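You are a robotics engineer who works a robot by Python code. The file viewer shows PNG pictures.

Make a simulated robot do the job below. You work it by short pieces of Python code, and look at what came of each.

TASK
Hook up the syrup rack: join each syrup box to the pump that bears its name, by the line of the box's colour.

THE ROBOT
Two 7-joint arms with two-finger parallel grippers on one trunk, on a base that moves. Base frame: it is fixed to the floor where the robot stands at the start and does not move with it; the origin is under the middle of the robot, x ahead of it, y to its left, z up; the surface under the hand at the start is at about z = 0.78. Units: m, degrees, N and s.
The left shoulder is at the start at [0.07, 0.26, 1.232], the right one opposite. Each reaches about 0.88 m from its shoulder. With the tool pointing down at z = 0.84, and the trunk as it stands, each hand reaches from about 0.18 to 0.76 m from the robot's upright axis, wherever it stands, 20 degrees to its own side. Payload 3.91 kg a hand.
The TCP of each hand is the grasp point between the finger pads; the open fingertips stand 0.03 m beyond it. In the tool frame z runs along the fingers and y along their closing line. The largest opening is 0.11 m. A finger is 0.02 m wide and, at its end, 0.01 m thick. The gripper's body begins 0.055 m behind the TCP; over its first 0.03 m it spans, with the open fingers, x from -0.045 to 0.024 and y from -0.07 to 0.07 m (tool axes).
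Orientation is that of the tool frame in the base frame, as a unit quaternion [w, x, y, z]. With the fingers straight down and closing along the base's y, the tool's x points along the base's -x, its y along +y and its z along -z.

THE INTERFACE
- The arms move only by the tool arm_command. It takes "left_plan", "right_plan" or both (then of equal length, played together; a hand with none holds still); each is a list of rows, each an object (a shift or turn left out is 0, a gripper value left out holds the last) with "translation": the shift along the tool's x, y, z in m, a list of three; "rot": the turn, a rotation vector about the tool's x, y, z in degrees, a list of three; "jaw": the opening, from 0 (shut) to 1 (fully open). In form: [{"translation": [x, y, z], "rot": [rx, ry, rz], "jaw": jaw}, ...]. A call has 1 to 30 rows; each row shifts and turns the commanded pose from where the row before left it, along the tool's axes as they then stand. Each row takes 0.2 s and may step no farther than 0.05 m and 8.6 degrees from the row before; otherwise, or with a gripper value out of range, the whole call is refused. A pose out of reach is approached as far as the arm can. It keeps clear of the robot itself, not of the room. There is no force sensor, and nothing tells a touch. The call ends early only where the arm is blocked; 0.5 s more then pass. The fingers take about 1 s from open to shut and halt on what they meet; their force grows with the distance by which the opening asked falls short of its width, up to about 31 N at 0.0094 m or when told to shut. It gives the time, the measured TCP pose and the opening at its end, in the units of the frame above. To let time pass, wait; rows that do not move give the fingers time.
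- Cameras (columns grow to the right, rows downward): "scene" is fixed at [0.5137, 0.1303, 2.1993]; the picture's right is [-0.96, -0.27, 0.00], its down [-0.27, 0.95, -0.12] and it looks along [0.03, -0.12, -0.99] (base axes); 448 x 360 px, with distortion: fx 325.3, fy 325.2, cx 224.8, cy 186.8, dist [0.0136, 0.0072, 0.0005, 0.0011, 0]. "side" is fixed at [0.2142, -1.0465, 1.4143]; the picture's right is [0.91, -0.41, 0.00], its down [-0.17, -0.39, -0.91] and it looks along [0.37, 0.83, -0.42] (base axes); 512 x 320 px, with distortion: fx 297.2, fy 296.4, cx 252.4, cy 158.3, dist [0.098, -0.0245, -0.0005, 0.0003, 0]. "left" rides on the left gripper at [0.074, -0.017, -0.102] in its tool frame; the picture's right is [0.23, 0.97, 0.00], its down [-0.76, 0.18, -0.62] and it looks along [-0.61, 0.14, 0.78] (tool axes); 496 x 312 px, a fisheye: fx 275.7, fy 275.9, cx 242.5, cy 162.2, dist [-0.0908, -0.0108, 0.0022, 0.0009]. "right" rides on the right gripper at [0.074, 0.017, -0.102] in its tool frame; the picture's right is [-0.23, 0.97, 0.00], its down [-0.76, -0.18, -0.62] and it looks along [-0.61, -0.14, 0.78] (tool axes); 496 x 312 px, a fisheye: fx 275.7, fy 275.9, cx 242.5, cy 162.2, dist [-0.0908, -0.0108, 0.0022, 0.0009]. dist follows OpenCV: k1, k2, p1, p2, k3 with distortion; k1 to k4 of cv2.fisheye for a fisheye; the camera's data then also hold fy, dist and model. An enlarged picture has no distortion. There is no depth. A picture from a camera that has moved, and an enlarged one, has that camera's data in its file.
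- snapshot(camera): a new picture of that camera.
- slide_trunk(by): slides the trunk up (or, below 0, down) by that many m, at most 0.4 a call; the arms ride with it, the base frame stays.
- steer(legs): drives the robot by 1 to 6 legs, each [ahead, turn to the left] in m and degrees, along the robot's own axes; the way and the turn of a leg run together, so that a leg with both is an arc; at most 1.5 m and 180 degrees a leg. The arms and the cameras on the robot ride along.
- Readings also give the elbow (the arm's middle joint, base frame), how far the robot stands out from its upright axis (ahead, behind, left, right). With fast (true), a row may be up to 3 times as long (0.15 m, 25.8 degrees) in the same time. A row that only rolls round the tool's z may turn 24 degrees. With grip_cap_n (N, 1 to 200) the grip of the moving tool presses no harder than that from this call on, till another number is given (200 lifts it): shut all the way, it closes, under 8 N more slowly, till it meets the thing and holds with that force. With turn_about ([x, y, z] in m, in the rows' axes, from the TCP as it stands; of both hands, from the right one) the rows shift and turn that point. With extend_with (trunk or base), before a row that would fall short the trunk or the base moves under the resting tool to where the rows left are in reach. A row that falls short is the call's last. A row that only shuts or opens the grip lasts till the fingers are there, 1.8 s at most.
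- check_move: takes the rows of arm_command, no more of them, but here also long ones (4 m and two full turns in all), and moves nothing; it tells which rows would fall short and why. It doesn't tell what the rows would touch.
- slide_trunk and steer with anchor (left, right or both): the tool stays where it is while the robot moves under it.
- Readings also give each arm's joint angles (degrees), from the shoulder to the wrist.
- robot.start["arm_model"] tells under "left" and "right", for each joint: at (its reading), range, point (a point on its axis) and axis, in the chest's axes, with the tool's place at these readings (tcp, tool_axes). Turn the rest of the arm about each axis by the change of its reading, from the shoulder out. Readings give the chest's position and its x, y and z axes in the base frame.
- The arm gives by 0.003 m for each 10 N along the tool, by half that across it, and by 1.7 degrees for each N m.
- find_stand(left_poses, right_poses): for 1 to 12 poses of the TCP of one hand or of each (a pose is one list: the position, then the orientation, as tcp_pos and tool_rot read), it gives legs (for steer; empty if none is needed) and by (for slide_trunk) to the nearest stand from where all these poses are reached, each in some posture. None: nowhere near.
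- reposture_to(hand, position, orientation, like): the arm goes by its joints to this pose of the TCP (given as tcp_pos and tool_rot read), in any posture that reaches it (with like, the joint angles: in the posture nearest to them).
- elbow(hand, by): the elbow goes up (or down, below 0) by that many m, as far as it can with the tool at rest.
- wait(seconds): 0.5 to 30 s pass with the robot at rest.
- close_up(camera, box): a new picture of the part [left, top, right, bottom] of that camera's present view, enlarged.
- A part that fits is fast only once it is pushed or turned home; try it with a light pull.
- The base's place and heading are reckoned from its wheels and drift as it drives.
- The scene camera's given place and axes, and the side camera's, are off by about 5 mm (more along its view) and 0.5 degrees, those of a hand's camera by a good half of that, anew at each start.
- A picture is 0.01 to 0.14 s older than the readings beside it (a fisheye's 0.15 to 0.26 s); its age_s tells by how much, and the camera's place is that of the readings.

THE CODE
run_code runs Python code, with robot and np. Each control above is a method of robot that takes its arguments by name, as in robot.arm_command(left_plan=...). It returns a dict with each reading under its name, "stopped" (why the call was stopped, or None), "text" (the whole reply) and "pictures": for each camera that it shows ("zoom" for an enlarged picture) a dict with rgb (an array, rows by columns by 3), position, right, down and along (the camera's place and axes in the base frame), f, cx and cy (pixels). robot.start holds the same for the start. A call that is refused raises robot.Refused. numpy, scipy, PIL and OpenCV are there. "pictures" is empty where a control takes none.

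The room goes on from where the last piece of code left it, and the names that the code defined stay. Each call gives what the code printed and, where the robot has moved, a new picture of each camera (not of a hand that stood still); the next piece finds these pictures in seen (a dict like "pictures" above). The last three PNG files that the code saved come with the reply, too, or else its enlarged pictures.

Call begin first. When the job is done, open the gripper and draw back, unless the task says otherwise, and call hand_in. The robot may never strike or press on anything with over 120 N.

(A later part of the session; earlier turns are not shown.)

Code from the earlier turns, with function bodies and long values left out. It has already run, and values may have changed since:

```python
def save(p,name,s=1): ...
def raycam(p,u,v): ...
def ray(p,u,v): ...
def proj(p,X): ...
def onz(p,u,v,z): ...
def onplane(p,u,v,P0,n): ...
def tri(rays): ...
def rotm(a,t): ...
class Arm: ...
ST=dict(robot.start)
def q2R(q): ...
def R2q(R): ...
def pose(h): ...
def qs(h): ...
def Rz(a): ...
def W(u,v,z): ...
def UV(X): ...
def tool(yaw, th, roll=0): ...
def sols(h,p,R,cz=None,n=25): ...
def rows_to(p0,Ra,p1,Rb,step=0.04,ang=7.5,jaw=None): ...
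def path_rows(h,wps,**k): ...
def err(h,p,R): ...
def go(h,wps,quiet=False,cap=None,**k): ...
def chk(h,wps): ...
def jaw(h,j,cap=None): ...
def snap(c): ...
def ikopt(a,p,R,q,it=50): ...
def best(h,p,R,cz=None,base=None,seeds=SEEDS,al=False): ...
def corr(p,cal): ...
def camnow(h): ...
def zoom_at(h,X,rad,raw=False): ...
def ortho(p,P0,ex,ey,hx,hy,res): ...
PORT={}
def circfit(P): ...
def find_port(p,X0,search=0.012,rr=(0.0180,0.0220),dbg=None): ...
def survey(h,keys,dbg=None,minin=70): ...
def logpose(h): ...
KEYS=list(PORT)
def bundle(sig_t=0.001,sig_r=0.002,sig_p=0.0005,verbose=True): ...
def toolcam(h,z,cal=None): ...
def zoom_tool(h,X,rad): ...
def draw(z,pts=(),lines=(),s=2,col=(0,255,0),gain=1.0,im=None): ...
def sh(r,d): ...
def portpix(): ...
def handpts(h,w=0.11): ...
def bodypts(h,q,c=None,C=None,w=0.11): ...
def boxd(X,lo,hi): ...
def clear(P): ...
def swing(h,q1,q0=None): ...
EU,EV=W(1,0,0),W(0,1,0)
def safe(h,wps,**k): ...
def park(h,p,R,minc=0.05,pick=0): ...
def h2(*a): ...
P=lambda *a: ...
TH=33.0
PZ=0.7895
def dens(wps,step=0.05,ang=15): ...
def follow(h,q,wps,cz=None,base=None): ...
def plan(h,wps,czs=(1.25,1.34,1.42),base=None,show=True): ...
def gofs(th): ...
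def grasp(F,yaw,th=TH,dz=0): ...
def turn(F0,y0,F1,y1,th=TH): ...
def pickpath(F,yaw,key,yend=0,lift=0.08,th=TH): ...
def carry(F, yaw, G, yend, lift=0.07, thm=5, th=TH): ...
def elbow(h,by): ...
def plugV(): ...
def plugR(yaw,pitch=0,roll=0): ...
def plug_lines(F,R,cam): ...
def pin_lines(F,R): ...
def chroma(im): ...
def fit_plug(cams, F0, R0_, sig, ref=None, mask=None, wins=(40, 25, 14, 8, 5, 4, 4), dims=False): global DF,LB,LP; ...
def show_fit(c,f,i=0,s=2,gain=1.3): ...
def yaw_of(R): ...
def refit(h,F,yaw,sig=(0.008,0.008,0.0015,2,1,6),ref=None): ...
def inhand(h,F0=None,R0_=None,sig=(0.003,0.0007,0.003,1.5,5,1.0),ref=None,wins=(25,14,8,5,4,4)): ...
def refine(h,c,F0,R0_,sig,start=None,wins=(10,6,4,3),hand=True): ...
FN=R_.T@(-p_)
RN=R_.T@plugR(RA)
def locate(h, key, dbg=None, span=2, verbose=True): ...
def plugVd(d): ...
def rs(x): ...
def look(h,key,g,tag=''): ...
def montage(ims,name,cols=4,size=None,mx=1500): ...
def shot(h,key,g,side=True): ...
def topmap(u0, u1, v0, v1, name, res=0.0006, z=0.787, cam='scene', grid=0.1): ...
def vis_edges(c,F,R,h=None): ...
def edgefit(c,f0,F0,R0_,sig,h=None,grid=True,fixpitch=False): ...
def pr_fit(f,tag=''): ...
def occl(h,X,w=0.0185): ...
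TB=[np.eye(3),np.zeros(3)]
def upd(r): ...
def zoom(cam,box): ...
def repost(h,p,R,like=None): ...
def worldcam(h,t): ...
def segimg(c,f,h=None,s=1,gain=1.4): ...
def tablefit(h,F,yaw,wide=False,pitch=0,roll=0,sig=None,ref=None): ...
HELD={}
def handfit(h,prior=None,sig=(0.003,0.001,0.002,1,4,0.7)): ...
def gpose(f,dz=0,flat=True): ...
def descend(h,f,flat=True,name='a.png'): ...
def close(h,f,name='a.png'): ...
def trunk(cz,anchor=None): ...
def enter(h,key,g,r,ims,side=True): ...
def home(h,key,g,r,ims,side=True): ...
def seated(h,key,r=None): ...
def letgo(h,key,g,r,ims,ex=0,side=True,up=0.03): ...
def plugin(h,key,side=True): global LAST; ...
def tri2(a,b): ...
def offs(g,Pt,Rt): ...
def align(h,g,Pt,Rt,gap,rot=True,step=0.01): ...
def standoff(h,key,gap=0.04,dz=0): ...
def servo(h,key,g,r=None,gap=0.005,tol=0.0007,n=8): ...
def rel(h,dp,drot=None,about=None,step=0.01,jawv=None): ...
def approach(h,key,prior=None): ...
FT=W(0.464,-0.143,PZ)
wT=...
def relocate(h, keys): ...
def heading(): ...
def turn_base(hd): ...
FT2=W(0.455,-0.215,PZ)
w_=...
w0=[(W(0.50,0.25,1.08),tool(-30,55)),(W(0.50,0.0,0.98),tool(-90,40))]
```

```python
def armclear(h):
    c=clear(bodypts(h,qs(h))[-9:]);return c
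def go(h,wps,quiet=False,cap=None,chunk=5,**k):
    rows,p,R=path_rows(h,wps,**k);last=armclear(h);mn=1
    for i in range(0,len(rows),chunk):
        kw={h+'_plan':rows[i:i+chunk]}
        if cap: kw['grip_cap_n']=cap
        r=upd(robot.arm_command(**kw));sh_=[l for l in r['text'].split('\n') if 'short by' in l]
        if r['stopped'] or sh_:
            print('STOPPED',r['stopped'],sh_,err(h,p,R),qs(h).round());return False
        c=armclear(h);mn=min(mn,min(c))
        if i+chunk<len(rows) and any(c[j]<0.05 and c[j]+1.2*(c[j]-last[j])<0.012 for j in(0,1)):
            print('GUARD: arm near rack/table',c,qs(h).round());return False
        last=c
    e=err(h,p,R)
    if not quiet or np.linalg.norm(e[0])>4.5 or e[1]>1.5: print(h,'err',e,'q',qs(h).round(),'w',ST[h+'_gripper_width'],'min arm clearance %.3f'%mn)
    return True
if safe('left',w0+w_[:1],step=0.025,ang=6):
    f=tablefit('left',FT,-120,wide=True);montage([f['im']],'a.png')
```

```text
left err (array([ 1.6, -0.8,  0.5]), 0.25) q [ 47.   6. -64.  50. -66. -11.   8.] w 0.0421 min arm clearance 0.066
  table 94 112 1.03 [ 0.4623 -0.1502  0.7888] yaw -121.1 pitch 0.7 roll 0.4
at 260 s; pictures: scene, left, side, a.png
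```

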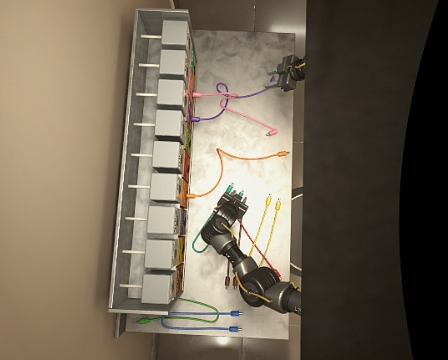

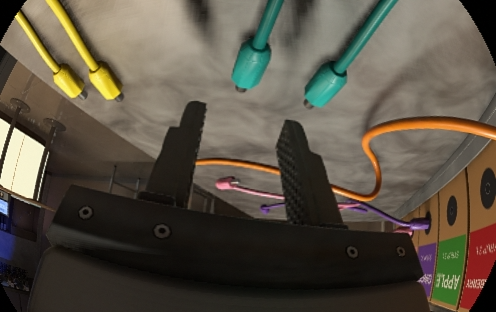

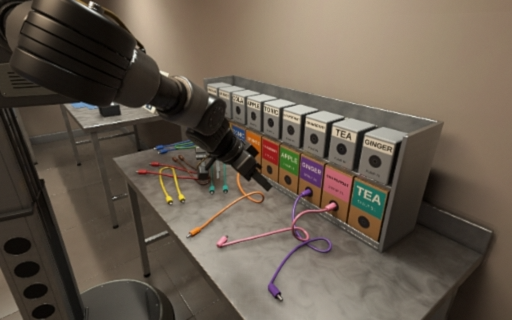

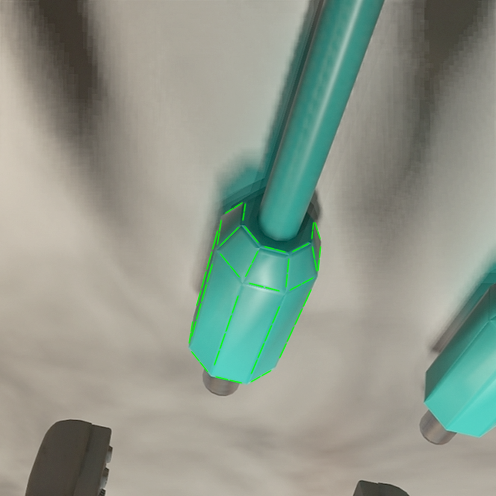

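```python
f=descend('left',f)
g=close('left',f)
F=f['F']
safe('left',[grasp(F+[0,0,0.035],f['yaw'])]+turn(F+[0,0,0.035],f['yaw'],W(0.465,-0.225,PZ+0.03),-30)+[grasp(W(0.465,-0.225,PZ+0.002),-30)],step=0.015,ang=5)
save(zoom('side',[140,130,300,250]),'c.png',2)
```

```text
table 106 140 1.04 [ 0.4624 -0.1515  0.7907] yaw -121.0 pitch 0.7 roll 0.3
  table 96 136 1.03 [ 0.4632 -0.1522  0.7896] yaw -120.9 pitch 1.4 roll -0.0
  plug off nominal mm [ 0.4  0.8 -0.3]
  hand 0.98 tip [ 43.1   0.2 -20.2] mid [ 13.8   0.2 -20.2] yaw,pitch [-0.  0.] w 0.0183
left err (array([-1.3, -1.8,  1.2]), 0.3) q [ 24.  -7. -72.  62.  11. -57.  47.] w 0.0183 min arm clearance 0.086
at 271 s; pictures: scene, left, side, a.png, c.png
```

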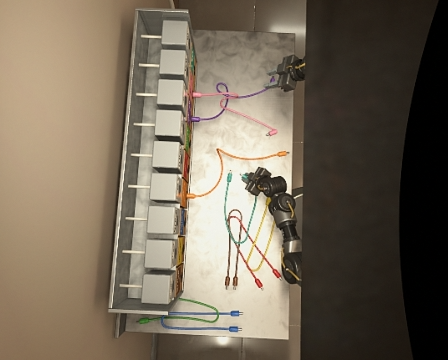

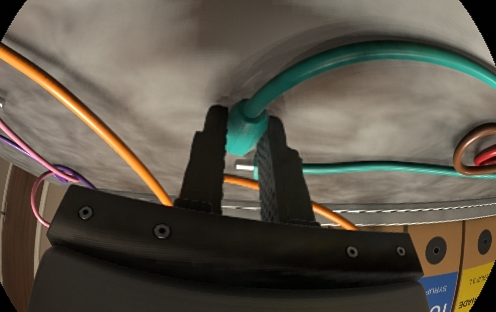

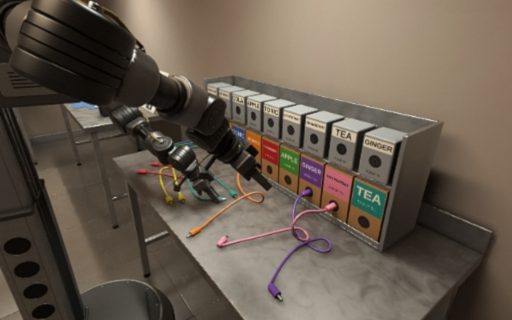

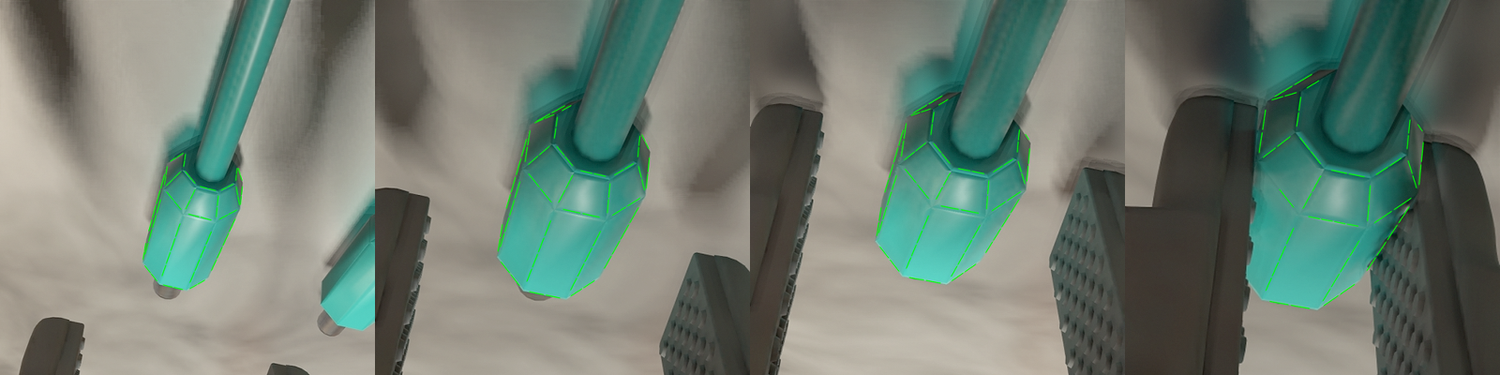

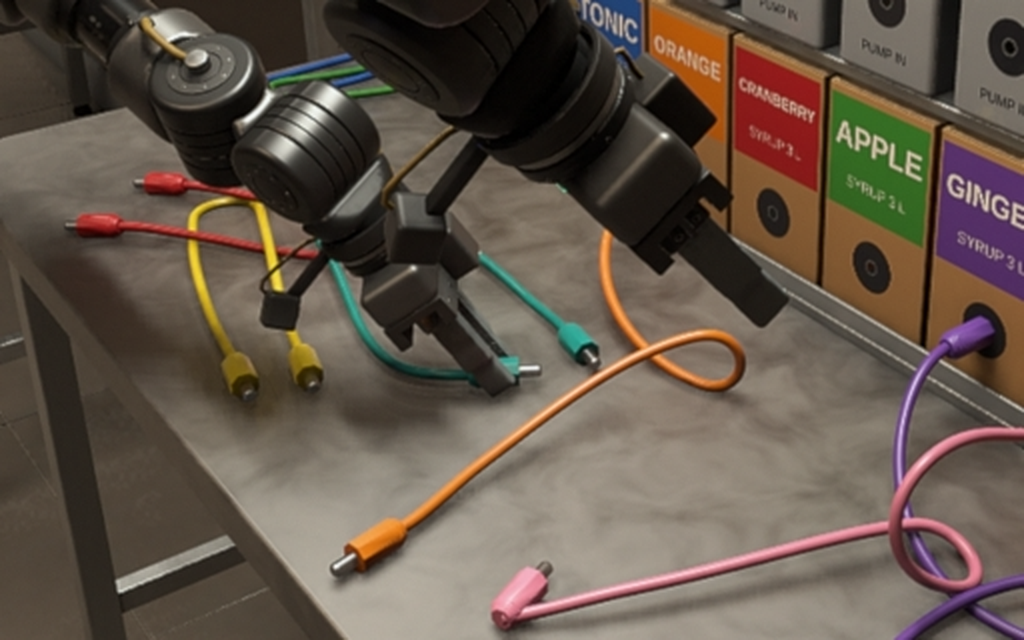

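```python
for j in(0.21,0.26,0.32,0.4):jaw('left',j)
p,R=pose('left')
safe('left',[(p+[0,0,0.06],R),(W(0.48,0.0,0.98),tool(-40,45)),(W(0.45,0.40,1.15),tool(-10,70))],step=0.03)
topmap(0.22,0.70,-0.40,0.30,'a.png',res=0.0007)
```

```text
left err (array([ 2.3,  2.1, -1.9]), 0.45) q [-66.  52.  33. 138.   8. -24.  57.] w 0.0441 min arm clearance 0.186
at 282 s; pictures: scene, left, side, a.png
```

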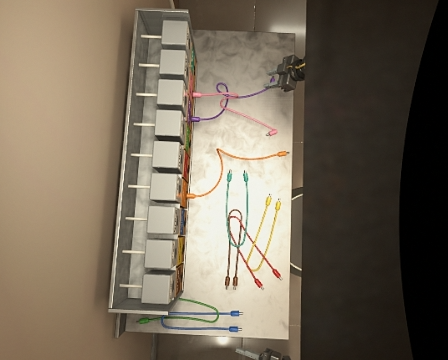

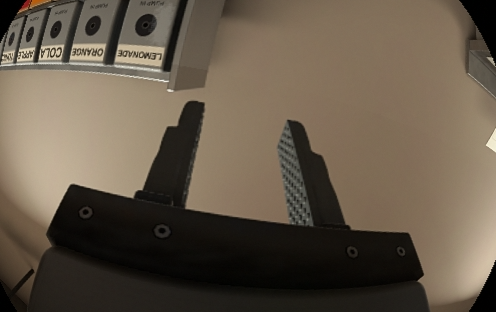

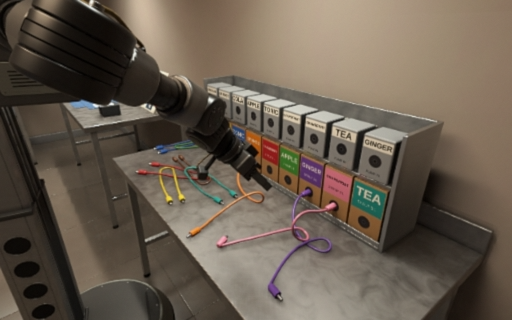

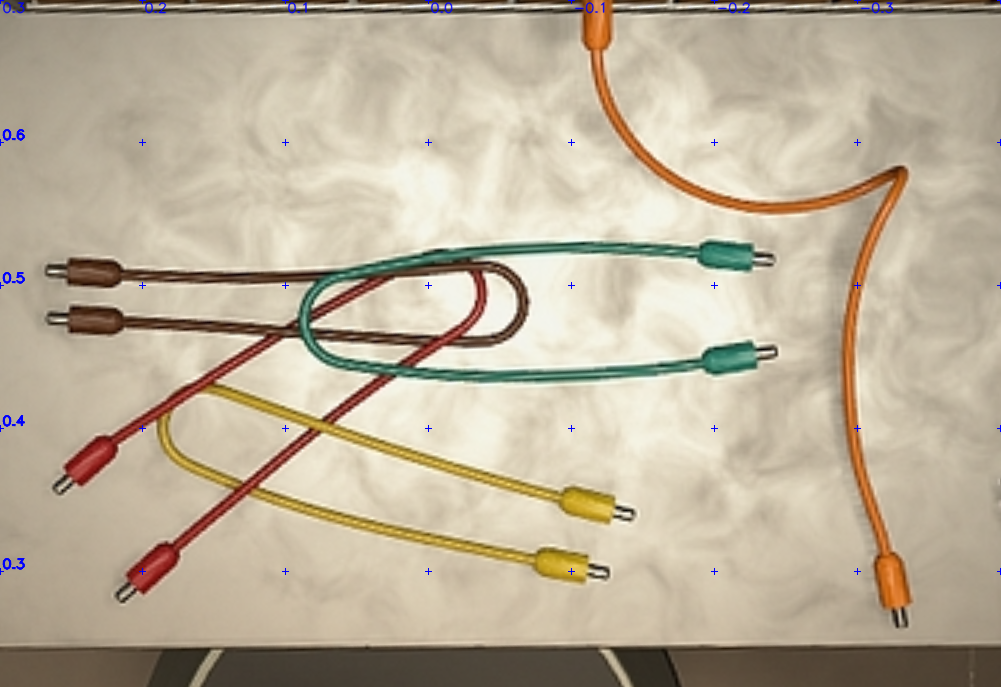

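```python
FT=W(0.451,-0.235,PZ)
w_=[grasp(FT,-83,TH,0.04),grasp(FT,-83),grasp(FT+[0,0,0.04],-75),(W(0.50,-0.22,0.92),tool(-35,38)),(W(0.53,-0.22,1.08),tool(0,58)),(W(0.55,-0.25,1.3),tool(20,80)),(W(0.55,-0.3,1.48),tool(20,88))]
for hd in(13,20):
    print(hd);plan('right',w_,czs=(1.36,1.42),base=(0,0,hd))
```

```text
13
right no plan
20
right no plan
at 282 s; pictures: none, as the robot has not moved
```

```python
for hd in(0,15):
  for m,q in best('right',*w_[0],cz=1.42,base=(0,0,hd),al=True):
    f=follow('right',q,w_,1.42,(0,0,hd));print(hd,m,q,f[:2],len(dens(w_)))
    for qq in f[2][::2]+f[2][-1:]:print('    ',qq.round())
```

```text
0 16 [ 29.   1. -67.  65.  12. -99. 116.] (16, 19) 19
     [ 29.   1. -67.  65.  12. -99. 116.]
     [ 29.   4. -70.  70.  10. -97. 113.]
     [ 34.  12. -74.  83.   1. -91. 102.]
     [ 40.  20. -80.  96.  -1. -84.  92.]
     [ 48.  27. -90. 108.  19. -76.  70.]
     [ 43.  33. -74. 117.  11. -66.  56.]
     [ 51.  39. -69. 123.  -5. -58.  70.]
     [ 57.  44. -61. 125. -15. -45.  77.]
     [ 73.  49. -65. 126. -23. -42.  93.]
     [ 89.  53. -69. 124. -27. -35. 105.]
     [ 89.  53. -69. 124. -27. -35. 105.]
0 5 [  43.   -7.  -66.   41.  -79.  -81. -159.] (-1, 9) 19
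     [  43.   -7.  -66.   41.  -79.  -81. -159.]
     [  58.  -11. -115.   49.  -80.  -38. -134.]
     [  68.   -6. -125.   71.  -73.  -43. -144.]
     [  78.   -0. -129.   90.  -65.  -54. -158.]
     [  92.   -0. -141.  107.  -49.  -63. -167.]
     [  92.   -0. -141.  107.  -49.  -63. -167.]
0 5 [  58.  -15. -120.   41.  -79.  -29. -130.] (-1, 9) 19
     [  58.  -15. -120.   41.  -79.  -29. -130.]
     [  60.  -13. -124.   51.  -77.  -30. -129.]
     [  68.   -6. -124.   71.  -74.  -44. -145.]
     [  78.   -1. -130.   90.  -65.  -53. -157.]
     [  92.   -1. -142.  107.  -49.  -63. -166.]
     [  92.   -1. -142.  107.  -49.  -63. -166.]
15 10 [  21.   15.  -57.   81.    8. -105.  125.] (-1, 10) 19
     [  21.   15.  -56.   81.    8. -105.  125.]
     [  21.   18.  -60.   85.    7. -103.  122.]
     [ 26.  26. -69.  96.   6. -97. 107.]
     [ 36.  36. -79. 108.   1. -90. 102.]
     [  63.   42. -105.  120.  -19.  -84.  127.]
     [  93.   29. -141.  125.  -26.  -81.  160.]
15 9 [  66.   -1. -133.   69.  -75.  -18. -102.] (-1, 8) 19
     [  66.   -1. -133.   69.  -75.  -18. -102.]
     [  66.    1. -132.   73.  -76.  -25. -106.]
     [  72.    5. -134.   88.  -76.  -40. -121.]
     [  79.    9. -136.  103.  -78.  -56. -130.]
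     [  84.    7. -142.  111.  -80.  -61. -125.]
at 282 s; pictures: none, as the robot has not moved
```

```python
trunk(1.42)
w0=[(W(0.50,-0.40,0.96),tool(-5,40))]
safe('right',w0,step=0.03)
elbow('right',-0.3)
w1=[(W(0.47,-0.25,0.92),tool(-40,35)),grasp(FT,-83,TH,0.05)]
print(chk('right',w1+w_[1:]))
```

```text
trunk None [-0.001  0.002  1.417]
right err (array([ 1.9, -1.5, -0.3]), 0.25) q [  70.   43. -116.   98.  -13.  -42.  113.] w 0.0415 min arm clearance 0.234
elbow None [ 10.  14.  -2.  97. -34. -60.  34.] [ 0.1639 -0.3518  1.0612]
every row is in reach
at 289 s; pictures: scene, right, left, side
```

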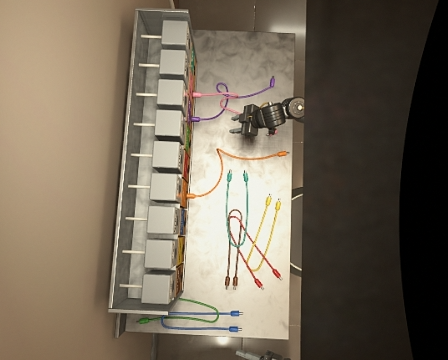

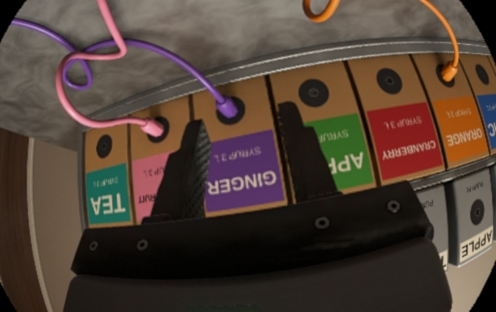

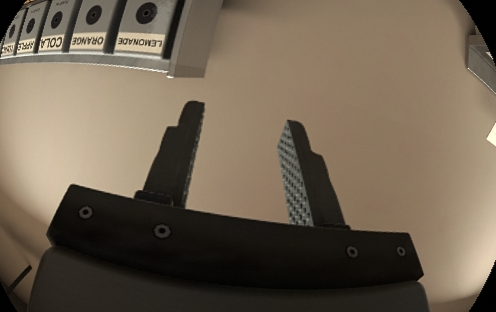

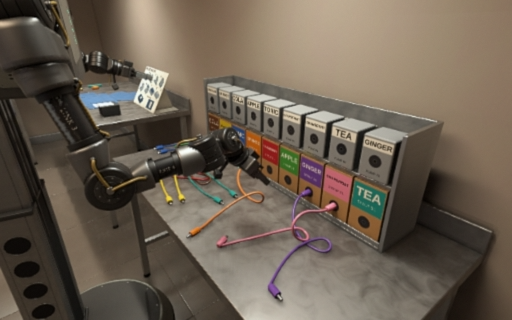

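```python
def pick(h,F,yaw,pre,sig=(0.008,0.008,0.002,15,4,8),roll=0):
    if not safe(h,pre+[grasp(F,yaw,TH,0.05)],step=0.03,ang=7):return None
    f=tablefit(h,F,yaw,wide=True,sig=list(sig),roll=roll)
    if f['rms']<0.85:print('poor fit');montage([f['im']],'a.png');return None
    f=descend(h,f,flat=abs(f['pitch'])<3.5)
    if f is None:return None
    o=RN.T@(f['Ft']-FN)
    if f['rms']<0.85 or np.abs(o).max()>0.0045:print('not closing');montage(f['ims'],'a.png',size=400);return None
    return close(h,f)
g=pick('right',FT,-83,w1[:1])
if g:safe('right',w_[2:5],step=0.015,ang=5)
save(zoom('side',[140,100,340,260]),'c.png',2)
```

```text
right err (array([-0.5,  3.4,  1.8]), 0.18) q [  32.   -4.  -78.   58.   59. -101.   79.] w 0.0415 min arm clearance 0.155
  table 98 120 1.01 [ 0.4495 -0.2312  0.7894] yaw -83.0 pitch -0.9 roll -1.3
  table 88 134 1.0 [ 0.451  -0.2346  0.7885] yaw -80.6 pitch -0.5 roll 0.1
  table 91 127 0.98 [ 0.4516 -0.2369  0.7867] yaw -80.1 pitch -0.3 roll -0.5
  plug off nominal mm [ 1.3  0.  -3.6]
  hand 0.9 tip [ 44.   -0.1 -21. ] mid [ 14.7  -0.3 -21. ] yaw,pitch [0.3 0.1] w 0.0184
right err (array([-0.9, -1.6,  0.7]), 0.42) q [ 36.  28. -70. 113.  21. -68.  44.] w 0.0184 min arm clearance 0.155
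at 303 s; pictures: scene, right, side, a.png, c.png
```

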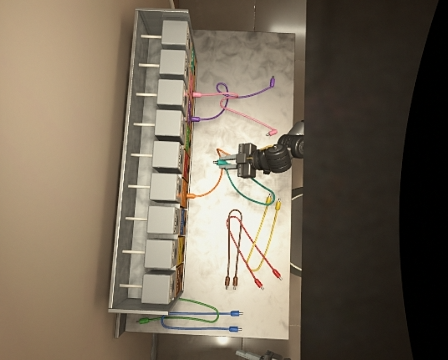

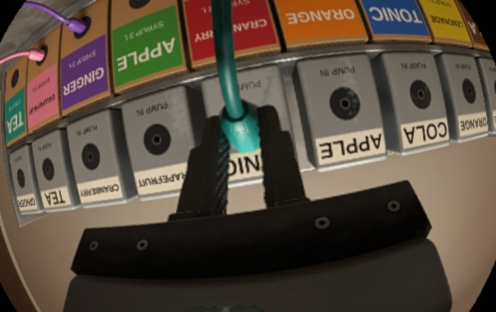

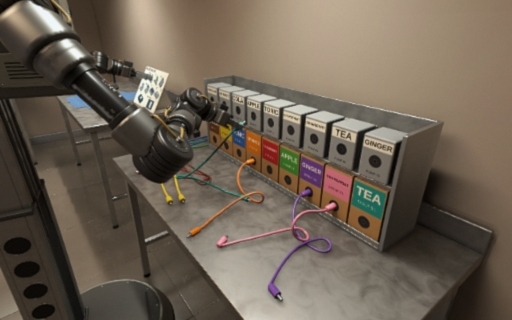

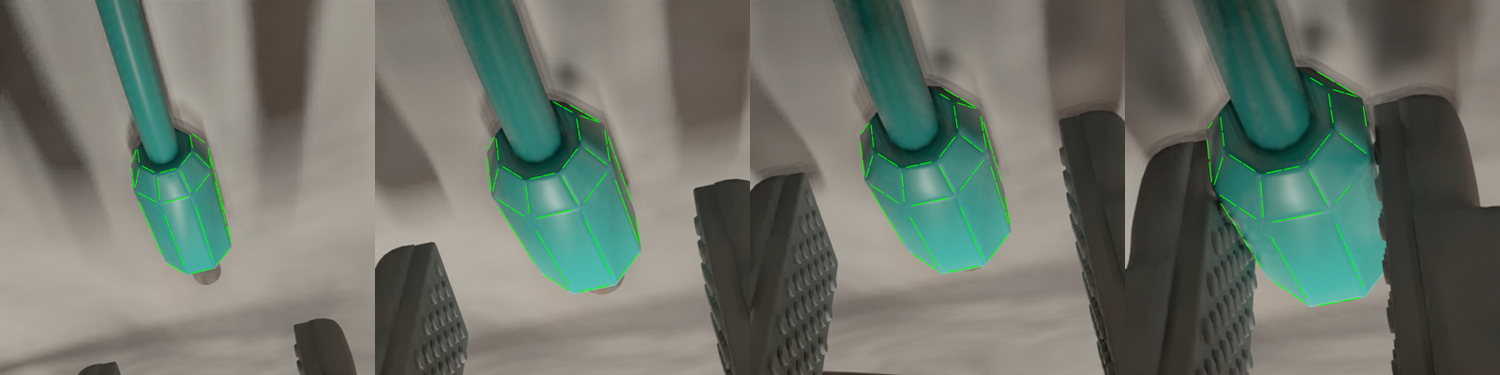

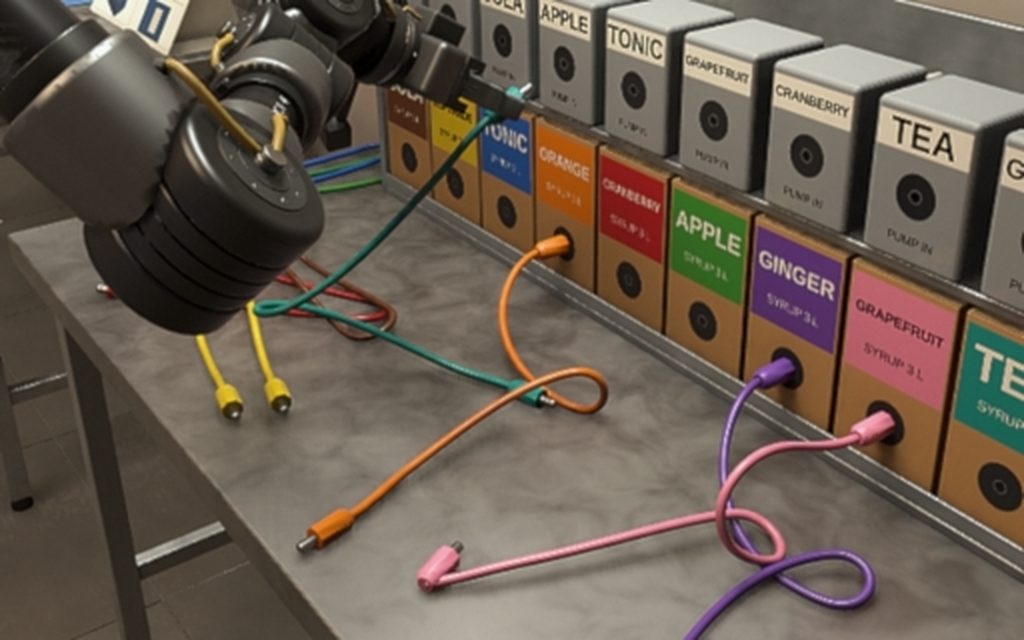

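```python
safe('right',[(W(0.52,-0.14,1.28),tool(25,80)),(W(0.53,-0.16,1.52),tool(25,90))],step=0.015,ang=5)
upd(robot.wait(seconds=1))
save(zoom('side',[140,20,380,260]),'c.png',2)
```

```text
right err (array([-0.9,  2.1, -1.2]), 0.36) q [ 94.  32. -62. 128. -49. -50. 123.] w 0.0184 min arm clearance 0.246
at 316 s; pictures: scene, right, side, c.png
```

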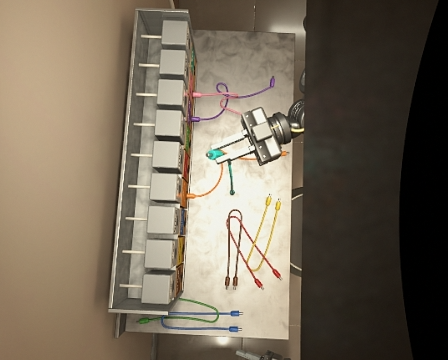

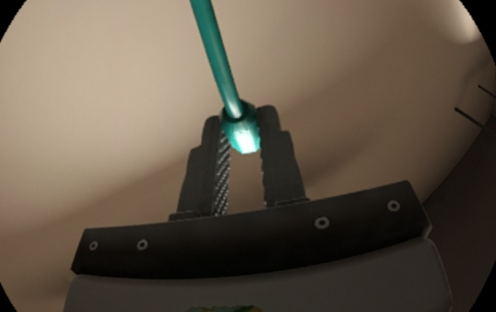

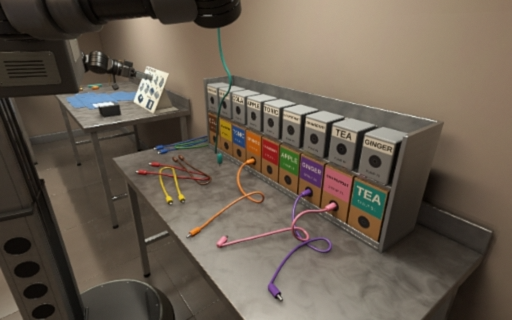

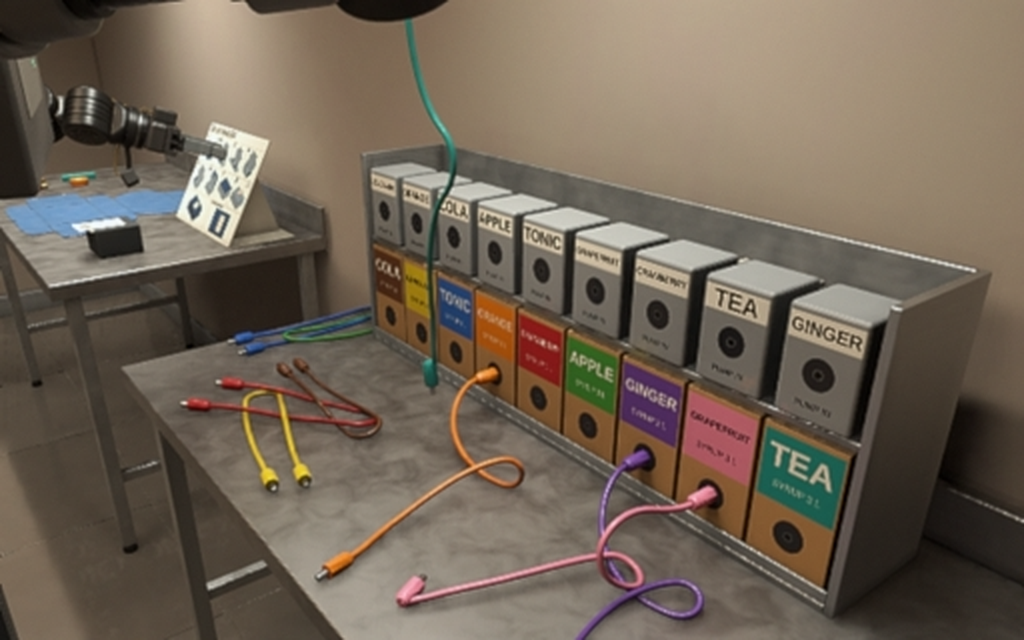

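```python
safe('right',[(W(0.50,-0.2,1.58),tool(15,90)),(W(0.45,-0.60,1.58),tool(-15,90))],step=0.02,ang=5)
r=upd(robot.steer(legs=[[0,18]],anchor='right'));print(r['stopped'],r['robot x, y, heading'],heading(),UV(pose('right')[0]),qs('right'))
safe('right',[(W(0.38,-0.80,1.56),tool(-30,90)),(W(0.37,-0.80,1.46),tool(-30,88))],step=0.015,ang=5)
upd(robot.wait(seconds=1.5))
```

```text
right err (array([ 1.4, -1.5, -0.9]), 0.08) q [103.  79. -64. 116. -48. -32. 112.] w 0.0181 min arm clearance 0.484
None [-0.0012, 0.0017, 18.2] 18.125127401717 [ 0.4512 -0.601   1.579 ] [112.6 103.3 -57.1 123.1 -62.5 -25.4 114.2]
right err (array([ 1. ,  1.8, -0.8]), 0.29) q [119. 124. -81. 105. -36. -17.  83.] w 0.0181 min arm clearance 0.489
at 348 s; pictures: scene, right, left, side
```

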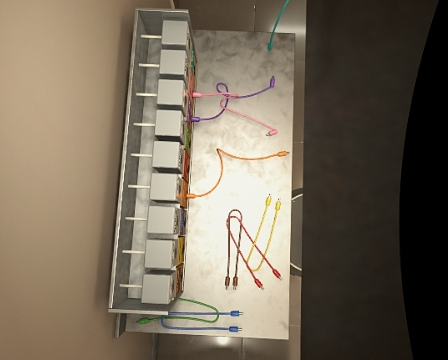

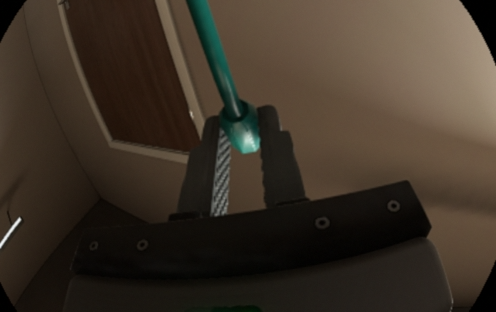

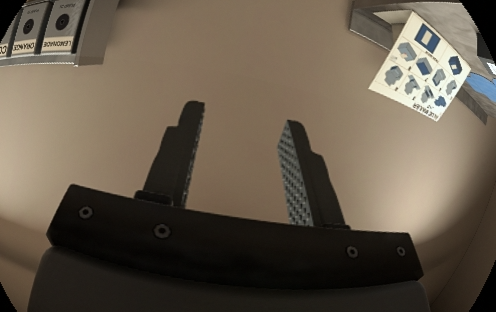

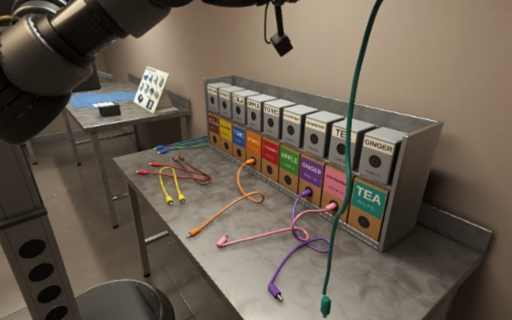

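```python
print(tri2((269,46),(325,305)))
safe('right',[(W(0.37,-0.82,1.41),tool(-30,85)),(W(0.45,-0.82,1.33),tool(-25,80)),(W(0.55,-0.80,1.18),tool(-20,65))],step=0.015,ang=5)
save(zoom('side',[250,120,450,320]),'c.png',2)
```

```text
(array([ 0.3749, -0.7927,  0.8465]), [0.0018, 0.0018])
right err (array([-0.7, -0.5,  0.1]), 0.27) q [ 121.   94. -148.   72.    1.   -3.   98.] w 0.0181 min arm clearance 0.225
at 362 s; pictures: scene, right, side, c.png
```

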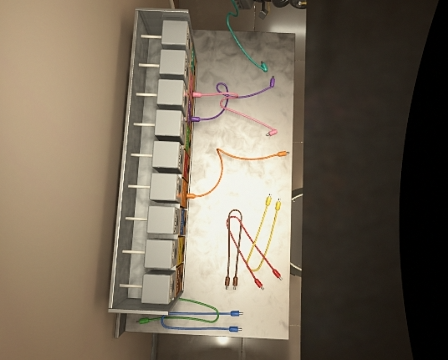

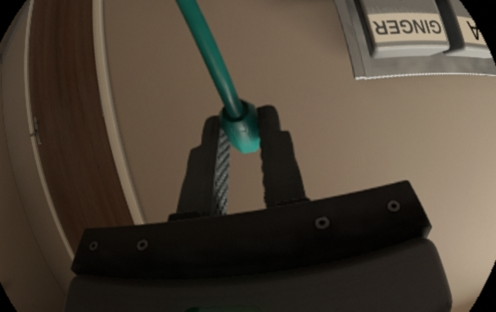

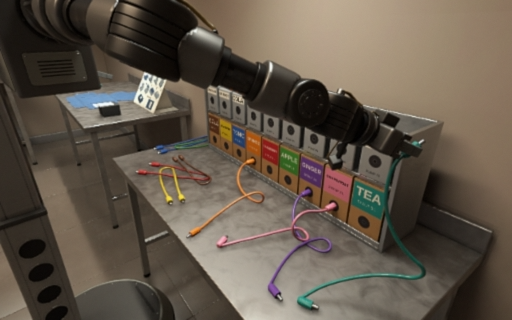

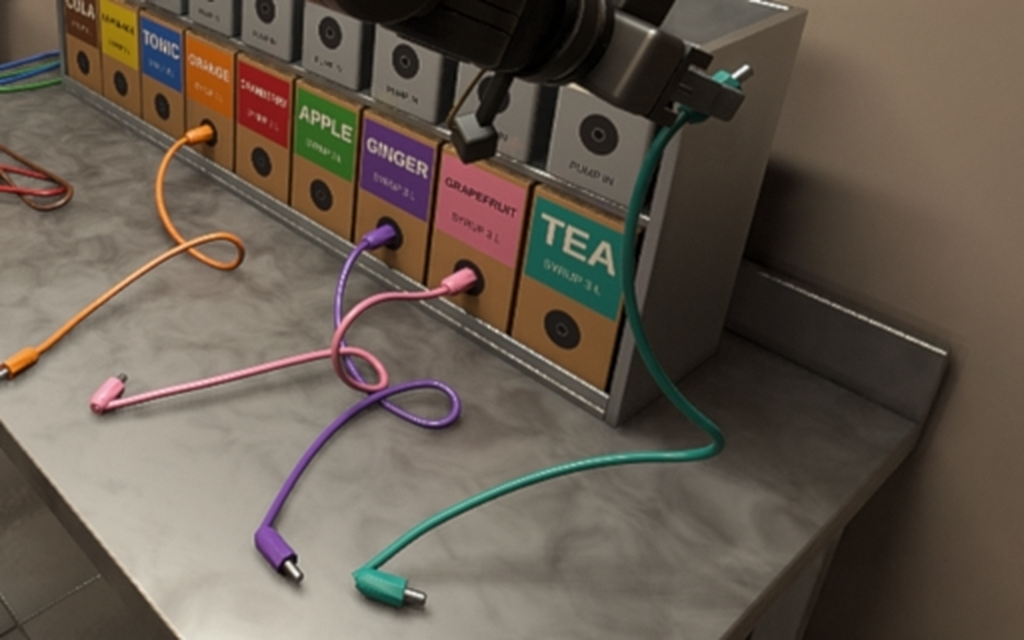

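```python
elbow('right',-0.12)
trunk(1.30,anchor='right')
safe('right',[(W(0.57,-0.70,1.0),tool(0,38))],step=0.02,ang=5)
trunk(1.19,anchor='right')
relocate('right',KEYS)
g=handfit('right',HELD['right'],sig=(0.003,0.001,0.003,1,8,0.7));HELD['right']=g
safe('right',[standoff('right',('b',8),0.05,0.04),standoff('right',('b',8))],step=0.015)
montage([g['im']],'a.png')
```

```text
elbow None [ 121.   94. -148.   72.    1.   -3.   98.] [ 0.2679 -0.5839  1.3936]
trunk None [-0.  -0.   1.3]
right err (array([-1.1, -0.9, -0.1]), 0.44) q [ 106.   83. -132.   71.  -27.   11.   92.] w 0.0181 min arm clearance 0.165
trunk None [-0.001 -0.001  1.193]
residual mm [[0.7, -4.8, 0.3], [-0.2, -5.3, 0.6], [-1.3, -5.6, 0.7]]
correction 0.52 [-4.4 -2.1  0. ]
  hand 0.9 tip [ 43.5  -0.3 -20.7] mid [ 14.2  -0.2 -20.8] yaw,pitch [-0.2  0.1] w 0.0181
tool tilt 32.9, clearance at home: fingers 3.5 body 20.2 mm
tool tilt 32.9, clearance at home: fingers 3.5 body 20.2 mm
right err (array([-1.3,  1.3,  1.5]), 0.22) q [  94.   74. -122.   64.  -31.   12.   96.] w 0.0181 min arm clearance 0.115
at 375 s; pictures: scene, right, left, side, a.png
```

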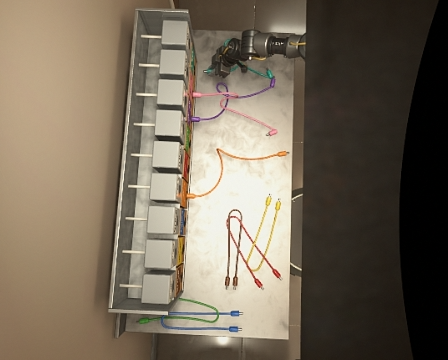

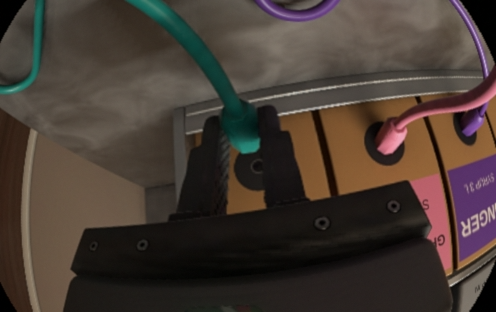

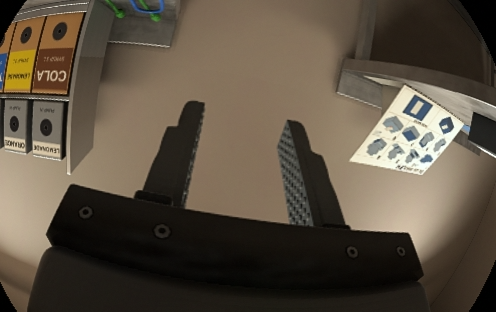

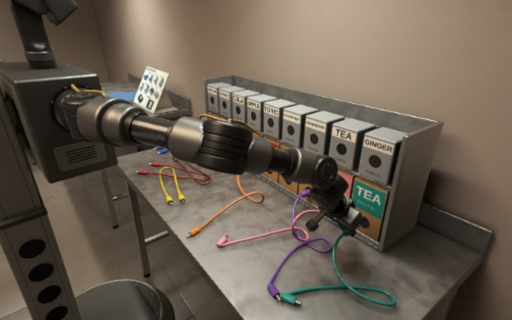

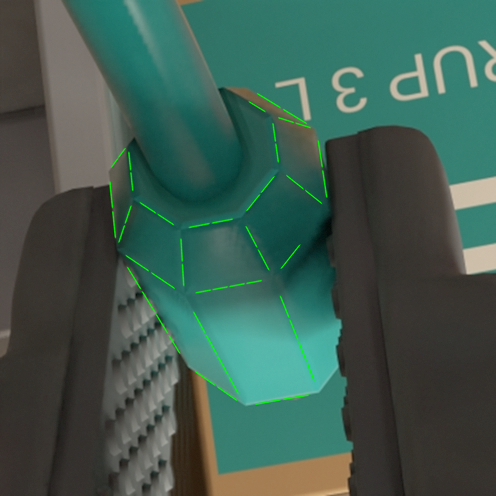

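```python
dbg=[];r=locate('right',('b',8),dbg);print(offs(HELD['right'],*r))
z=zoom_tool('right',r[0],0.03);a=np.linspace(0,2*np.pi,60)
ring=lambda r,rad:r[0]+rad*(np.cos(a)[:,None]*r[1][:,1]+np.sin(a)[:,None]*r[1][:,2])
montage(dbg+[draw(z,lines=[ring(r,0.0199),ring(r,0.0054)],s=1,gain=1.6)],'a.png',size=370)
```

```text
locate [(6, 78, [-2.5, 0.4, 3.1]), (7, 97, [-2.6, 0.3, 3.1]), (8, 49, [-3.5, 1.0, 3.5])] -> [-1.6  0.7  2.8] [0.01 0.   0.11]
(array([-0.0397,  0.0007, -0.0015]), array([-0.3407, -0.1733]))
at 375 s; pictures: a.png
```

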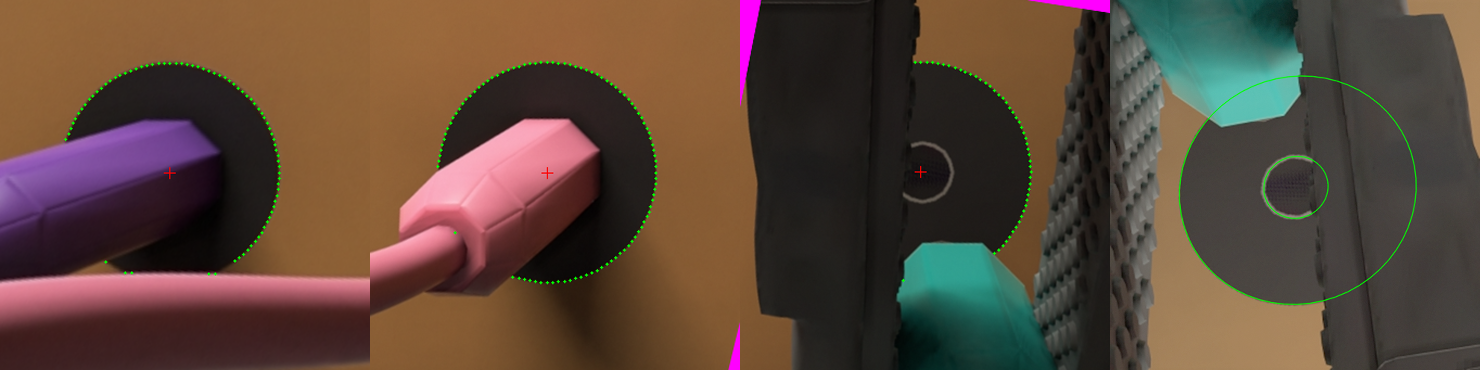

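```python
plugin('right',('b',8))
```

```text
hand 0.91 tip [ 43.5  -0.1 -20.6] mid [ 14.2  -0.1 -20.8] yaw,pitch [-0.   0.2] w 0.0181
  locate [(6, 78, [-2.5, 0.3, 3.1]), (7, 96, [-2.6, 0.3, 3.1]), (8, 49, [-3.5, 1.0, 3.5])] -> [-1.6  0.7  2.9] [0.01 0.   0.11]
start [-39.7   0.8  -1.4] [-0.2 -0.1] [  94.   74. -122.   64.  -31.   12.   96.]
  hand 0.94 tip [ 43.7  -0.2 -20.7] mid [ 14.4  -0.2 -20.8] yaw,pitch [-0.   0.2] w 0.0181
  at tip offset mm [-14.6  -0.6   0.6] ang [-0.1 -0.1]
  at tip offset mm [-6.  -0.8 -0.4] ang [-0.1 -0.1]
  servo tip offset mm [-7.1  0.5 -0.2] ang [-0.1 -0.1]
  entered tip offset mm [3.3 0.3 0. ] ang [-0.1 -0.2]
  hand 0.94 tip [ 43.4  -0.2 -20.7] mid [ 14.1  -0.1 -20.7] yaw,pitch [-0.1  0.1] w 0.0181
  by new fit [3.1 0.3 0. ] [-0.1 -0.3]
  pushed tip offset mm [15.3  0.3  0. ] ang [ 0.2 -0.7]
  hand 0.95 tip [ 43.5  -0.2 -20.7] mid [ 14.2  -0.2 -20.8] yaw,pitch [-0.1  0.1] w 0.0181
  by new fit [15.3  0.2 -0. ]
  after light pull tip offset mm [11.2  0.2  0.7] ang [0.  0.5]
  seated ('b', 8) face offset mm [-0.3   0.05 -0.08] ang [-0.24 -0.25 -0.08] 1.04
ok True
at 386 s; pictures: scene, right, side, a.png
```

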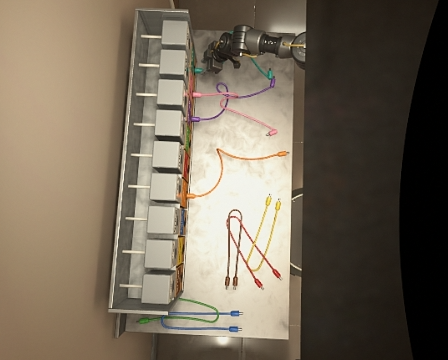

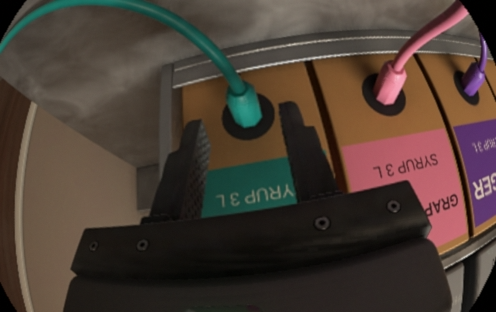

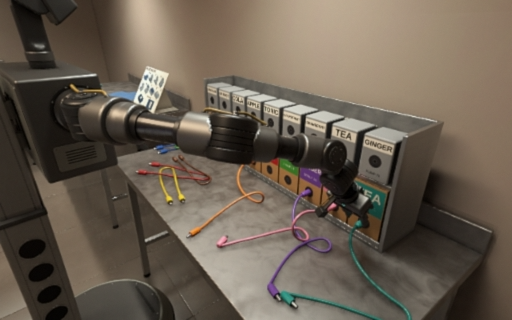

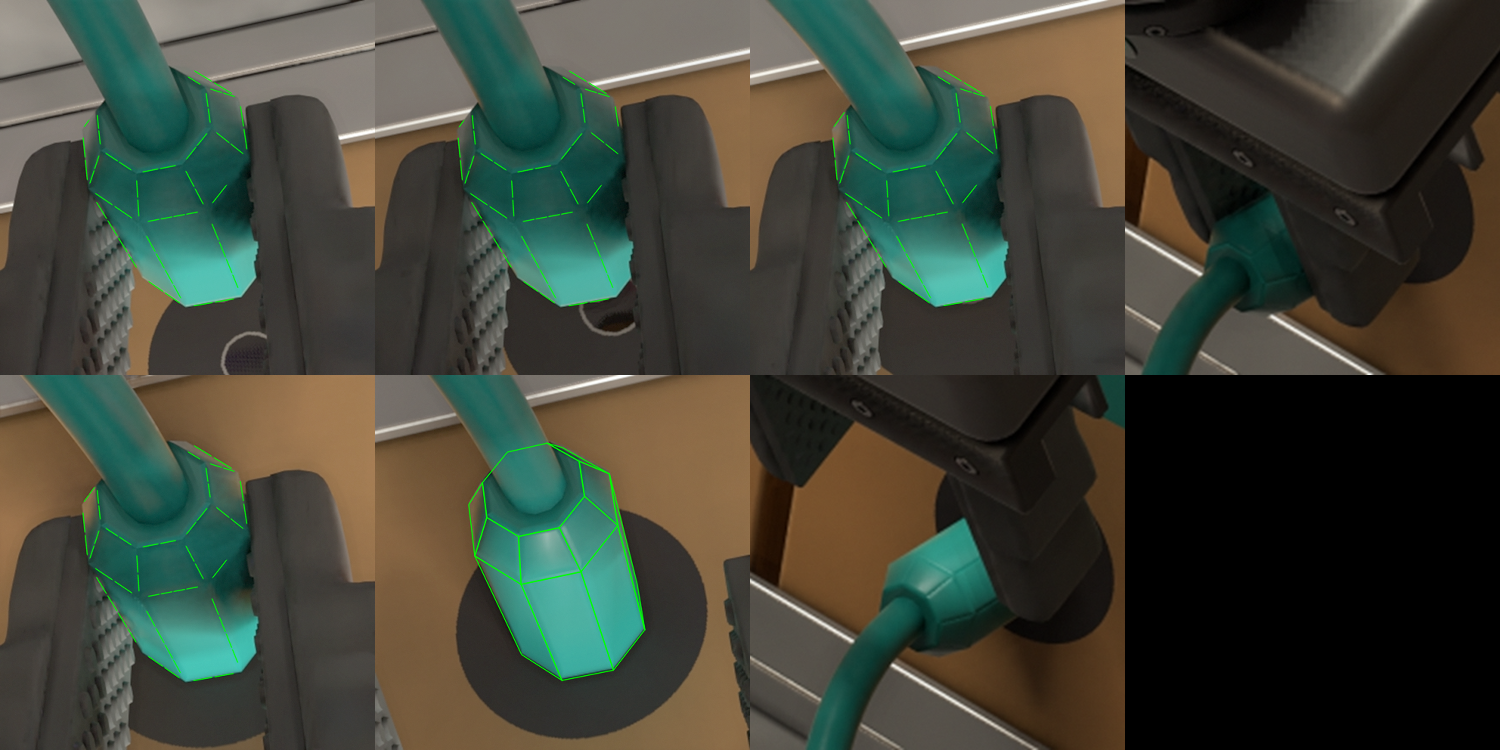

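```python
p,R=pose('right');safe('right',[(p-0.05*EU+[0,0,0.07],tool(0,33))])
trunk(1.36)
safe('right',[(W(0.50,-0.25,1.12),tool(10,50))])
topmap(0.22,0.70,-0.92,-0.25,'a.png',res=0.0006)
save(zoom('side',[200,200,420,320]),'c.png',2)
```

```text
right err (array([1. , 1.3, 0.3]), 0.36) q [ 114.   80. -120.   72.  -52.    7.   90.] w 0.0422 min arm clearance 0.132
trunk None [-0.005 -0.002  1.358]
right err (array([3.1, 2. , 1.9]), 0.4) q [ 107.   50. -130.  142.  -49.  -62.  160.] w 0.0422 min arm clearance 0.198
at 396 s; pictures: scene, right, left, side, a.png, c.png
```

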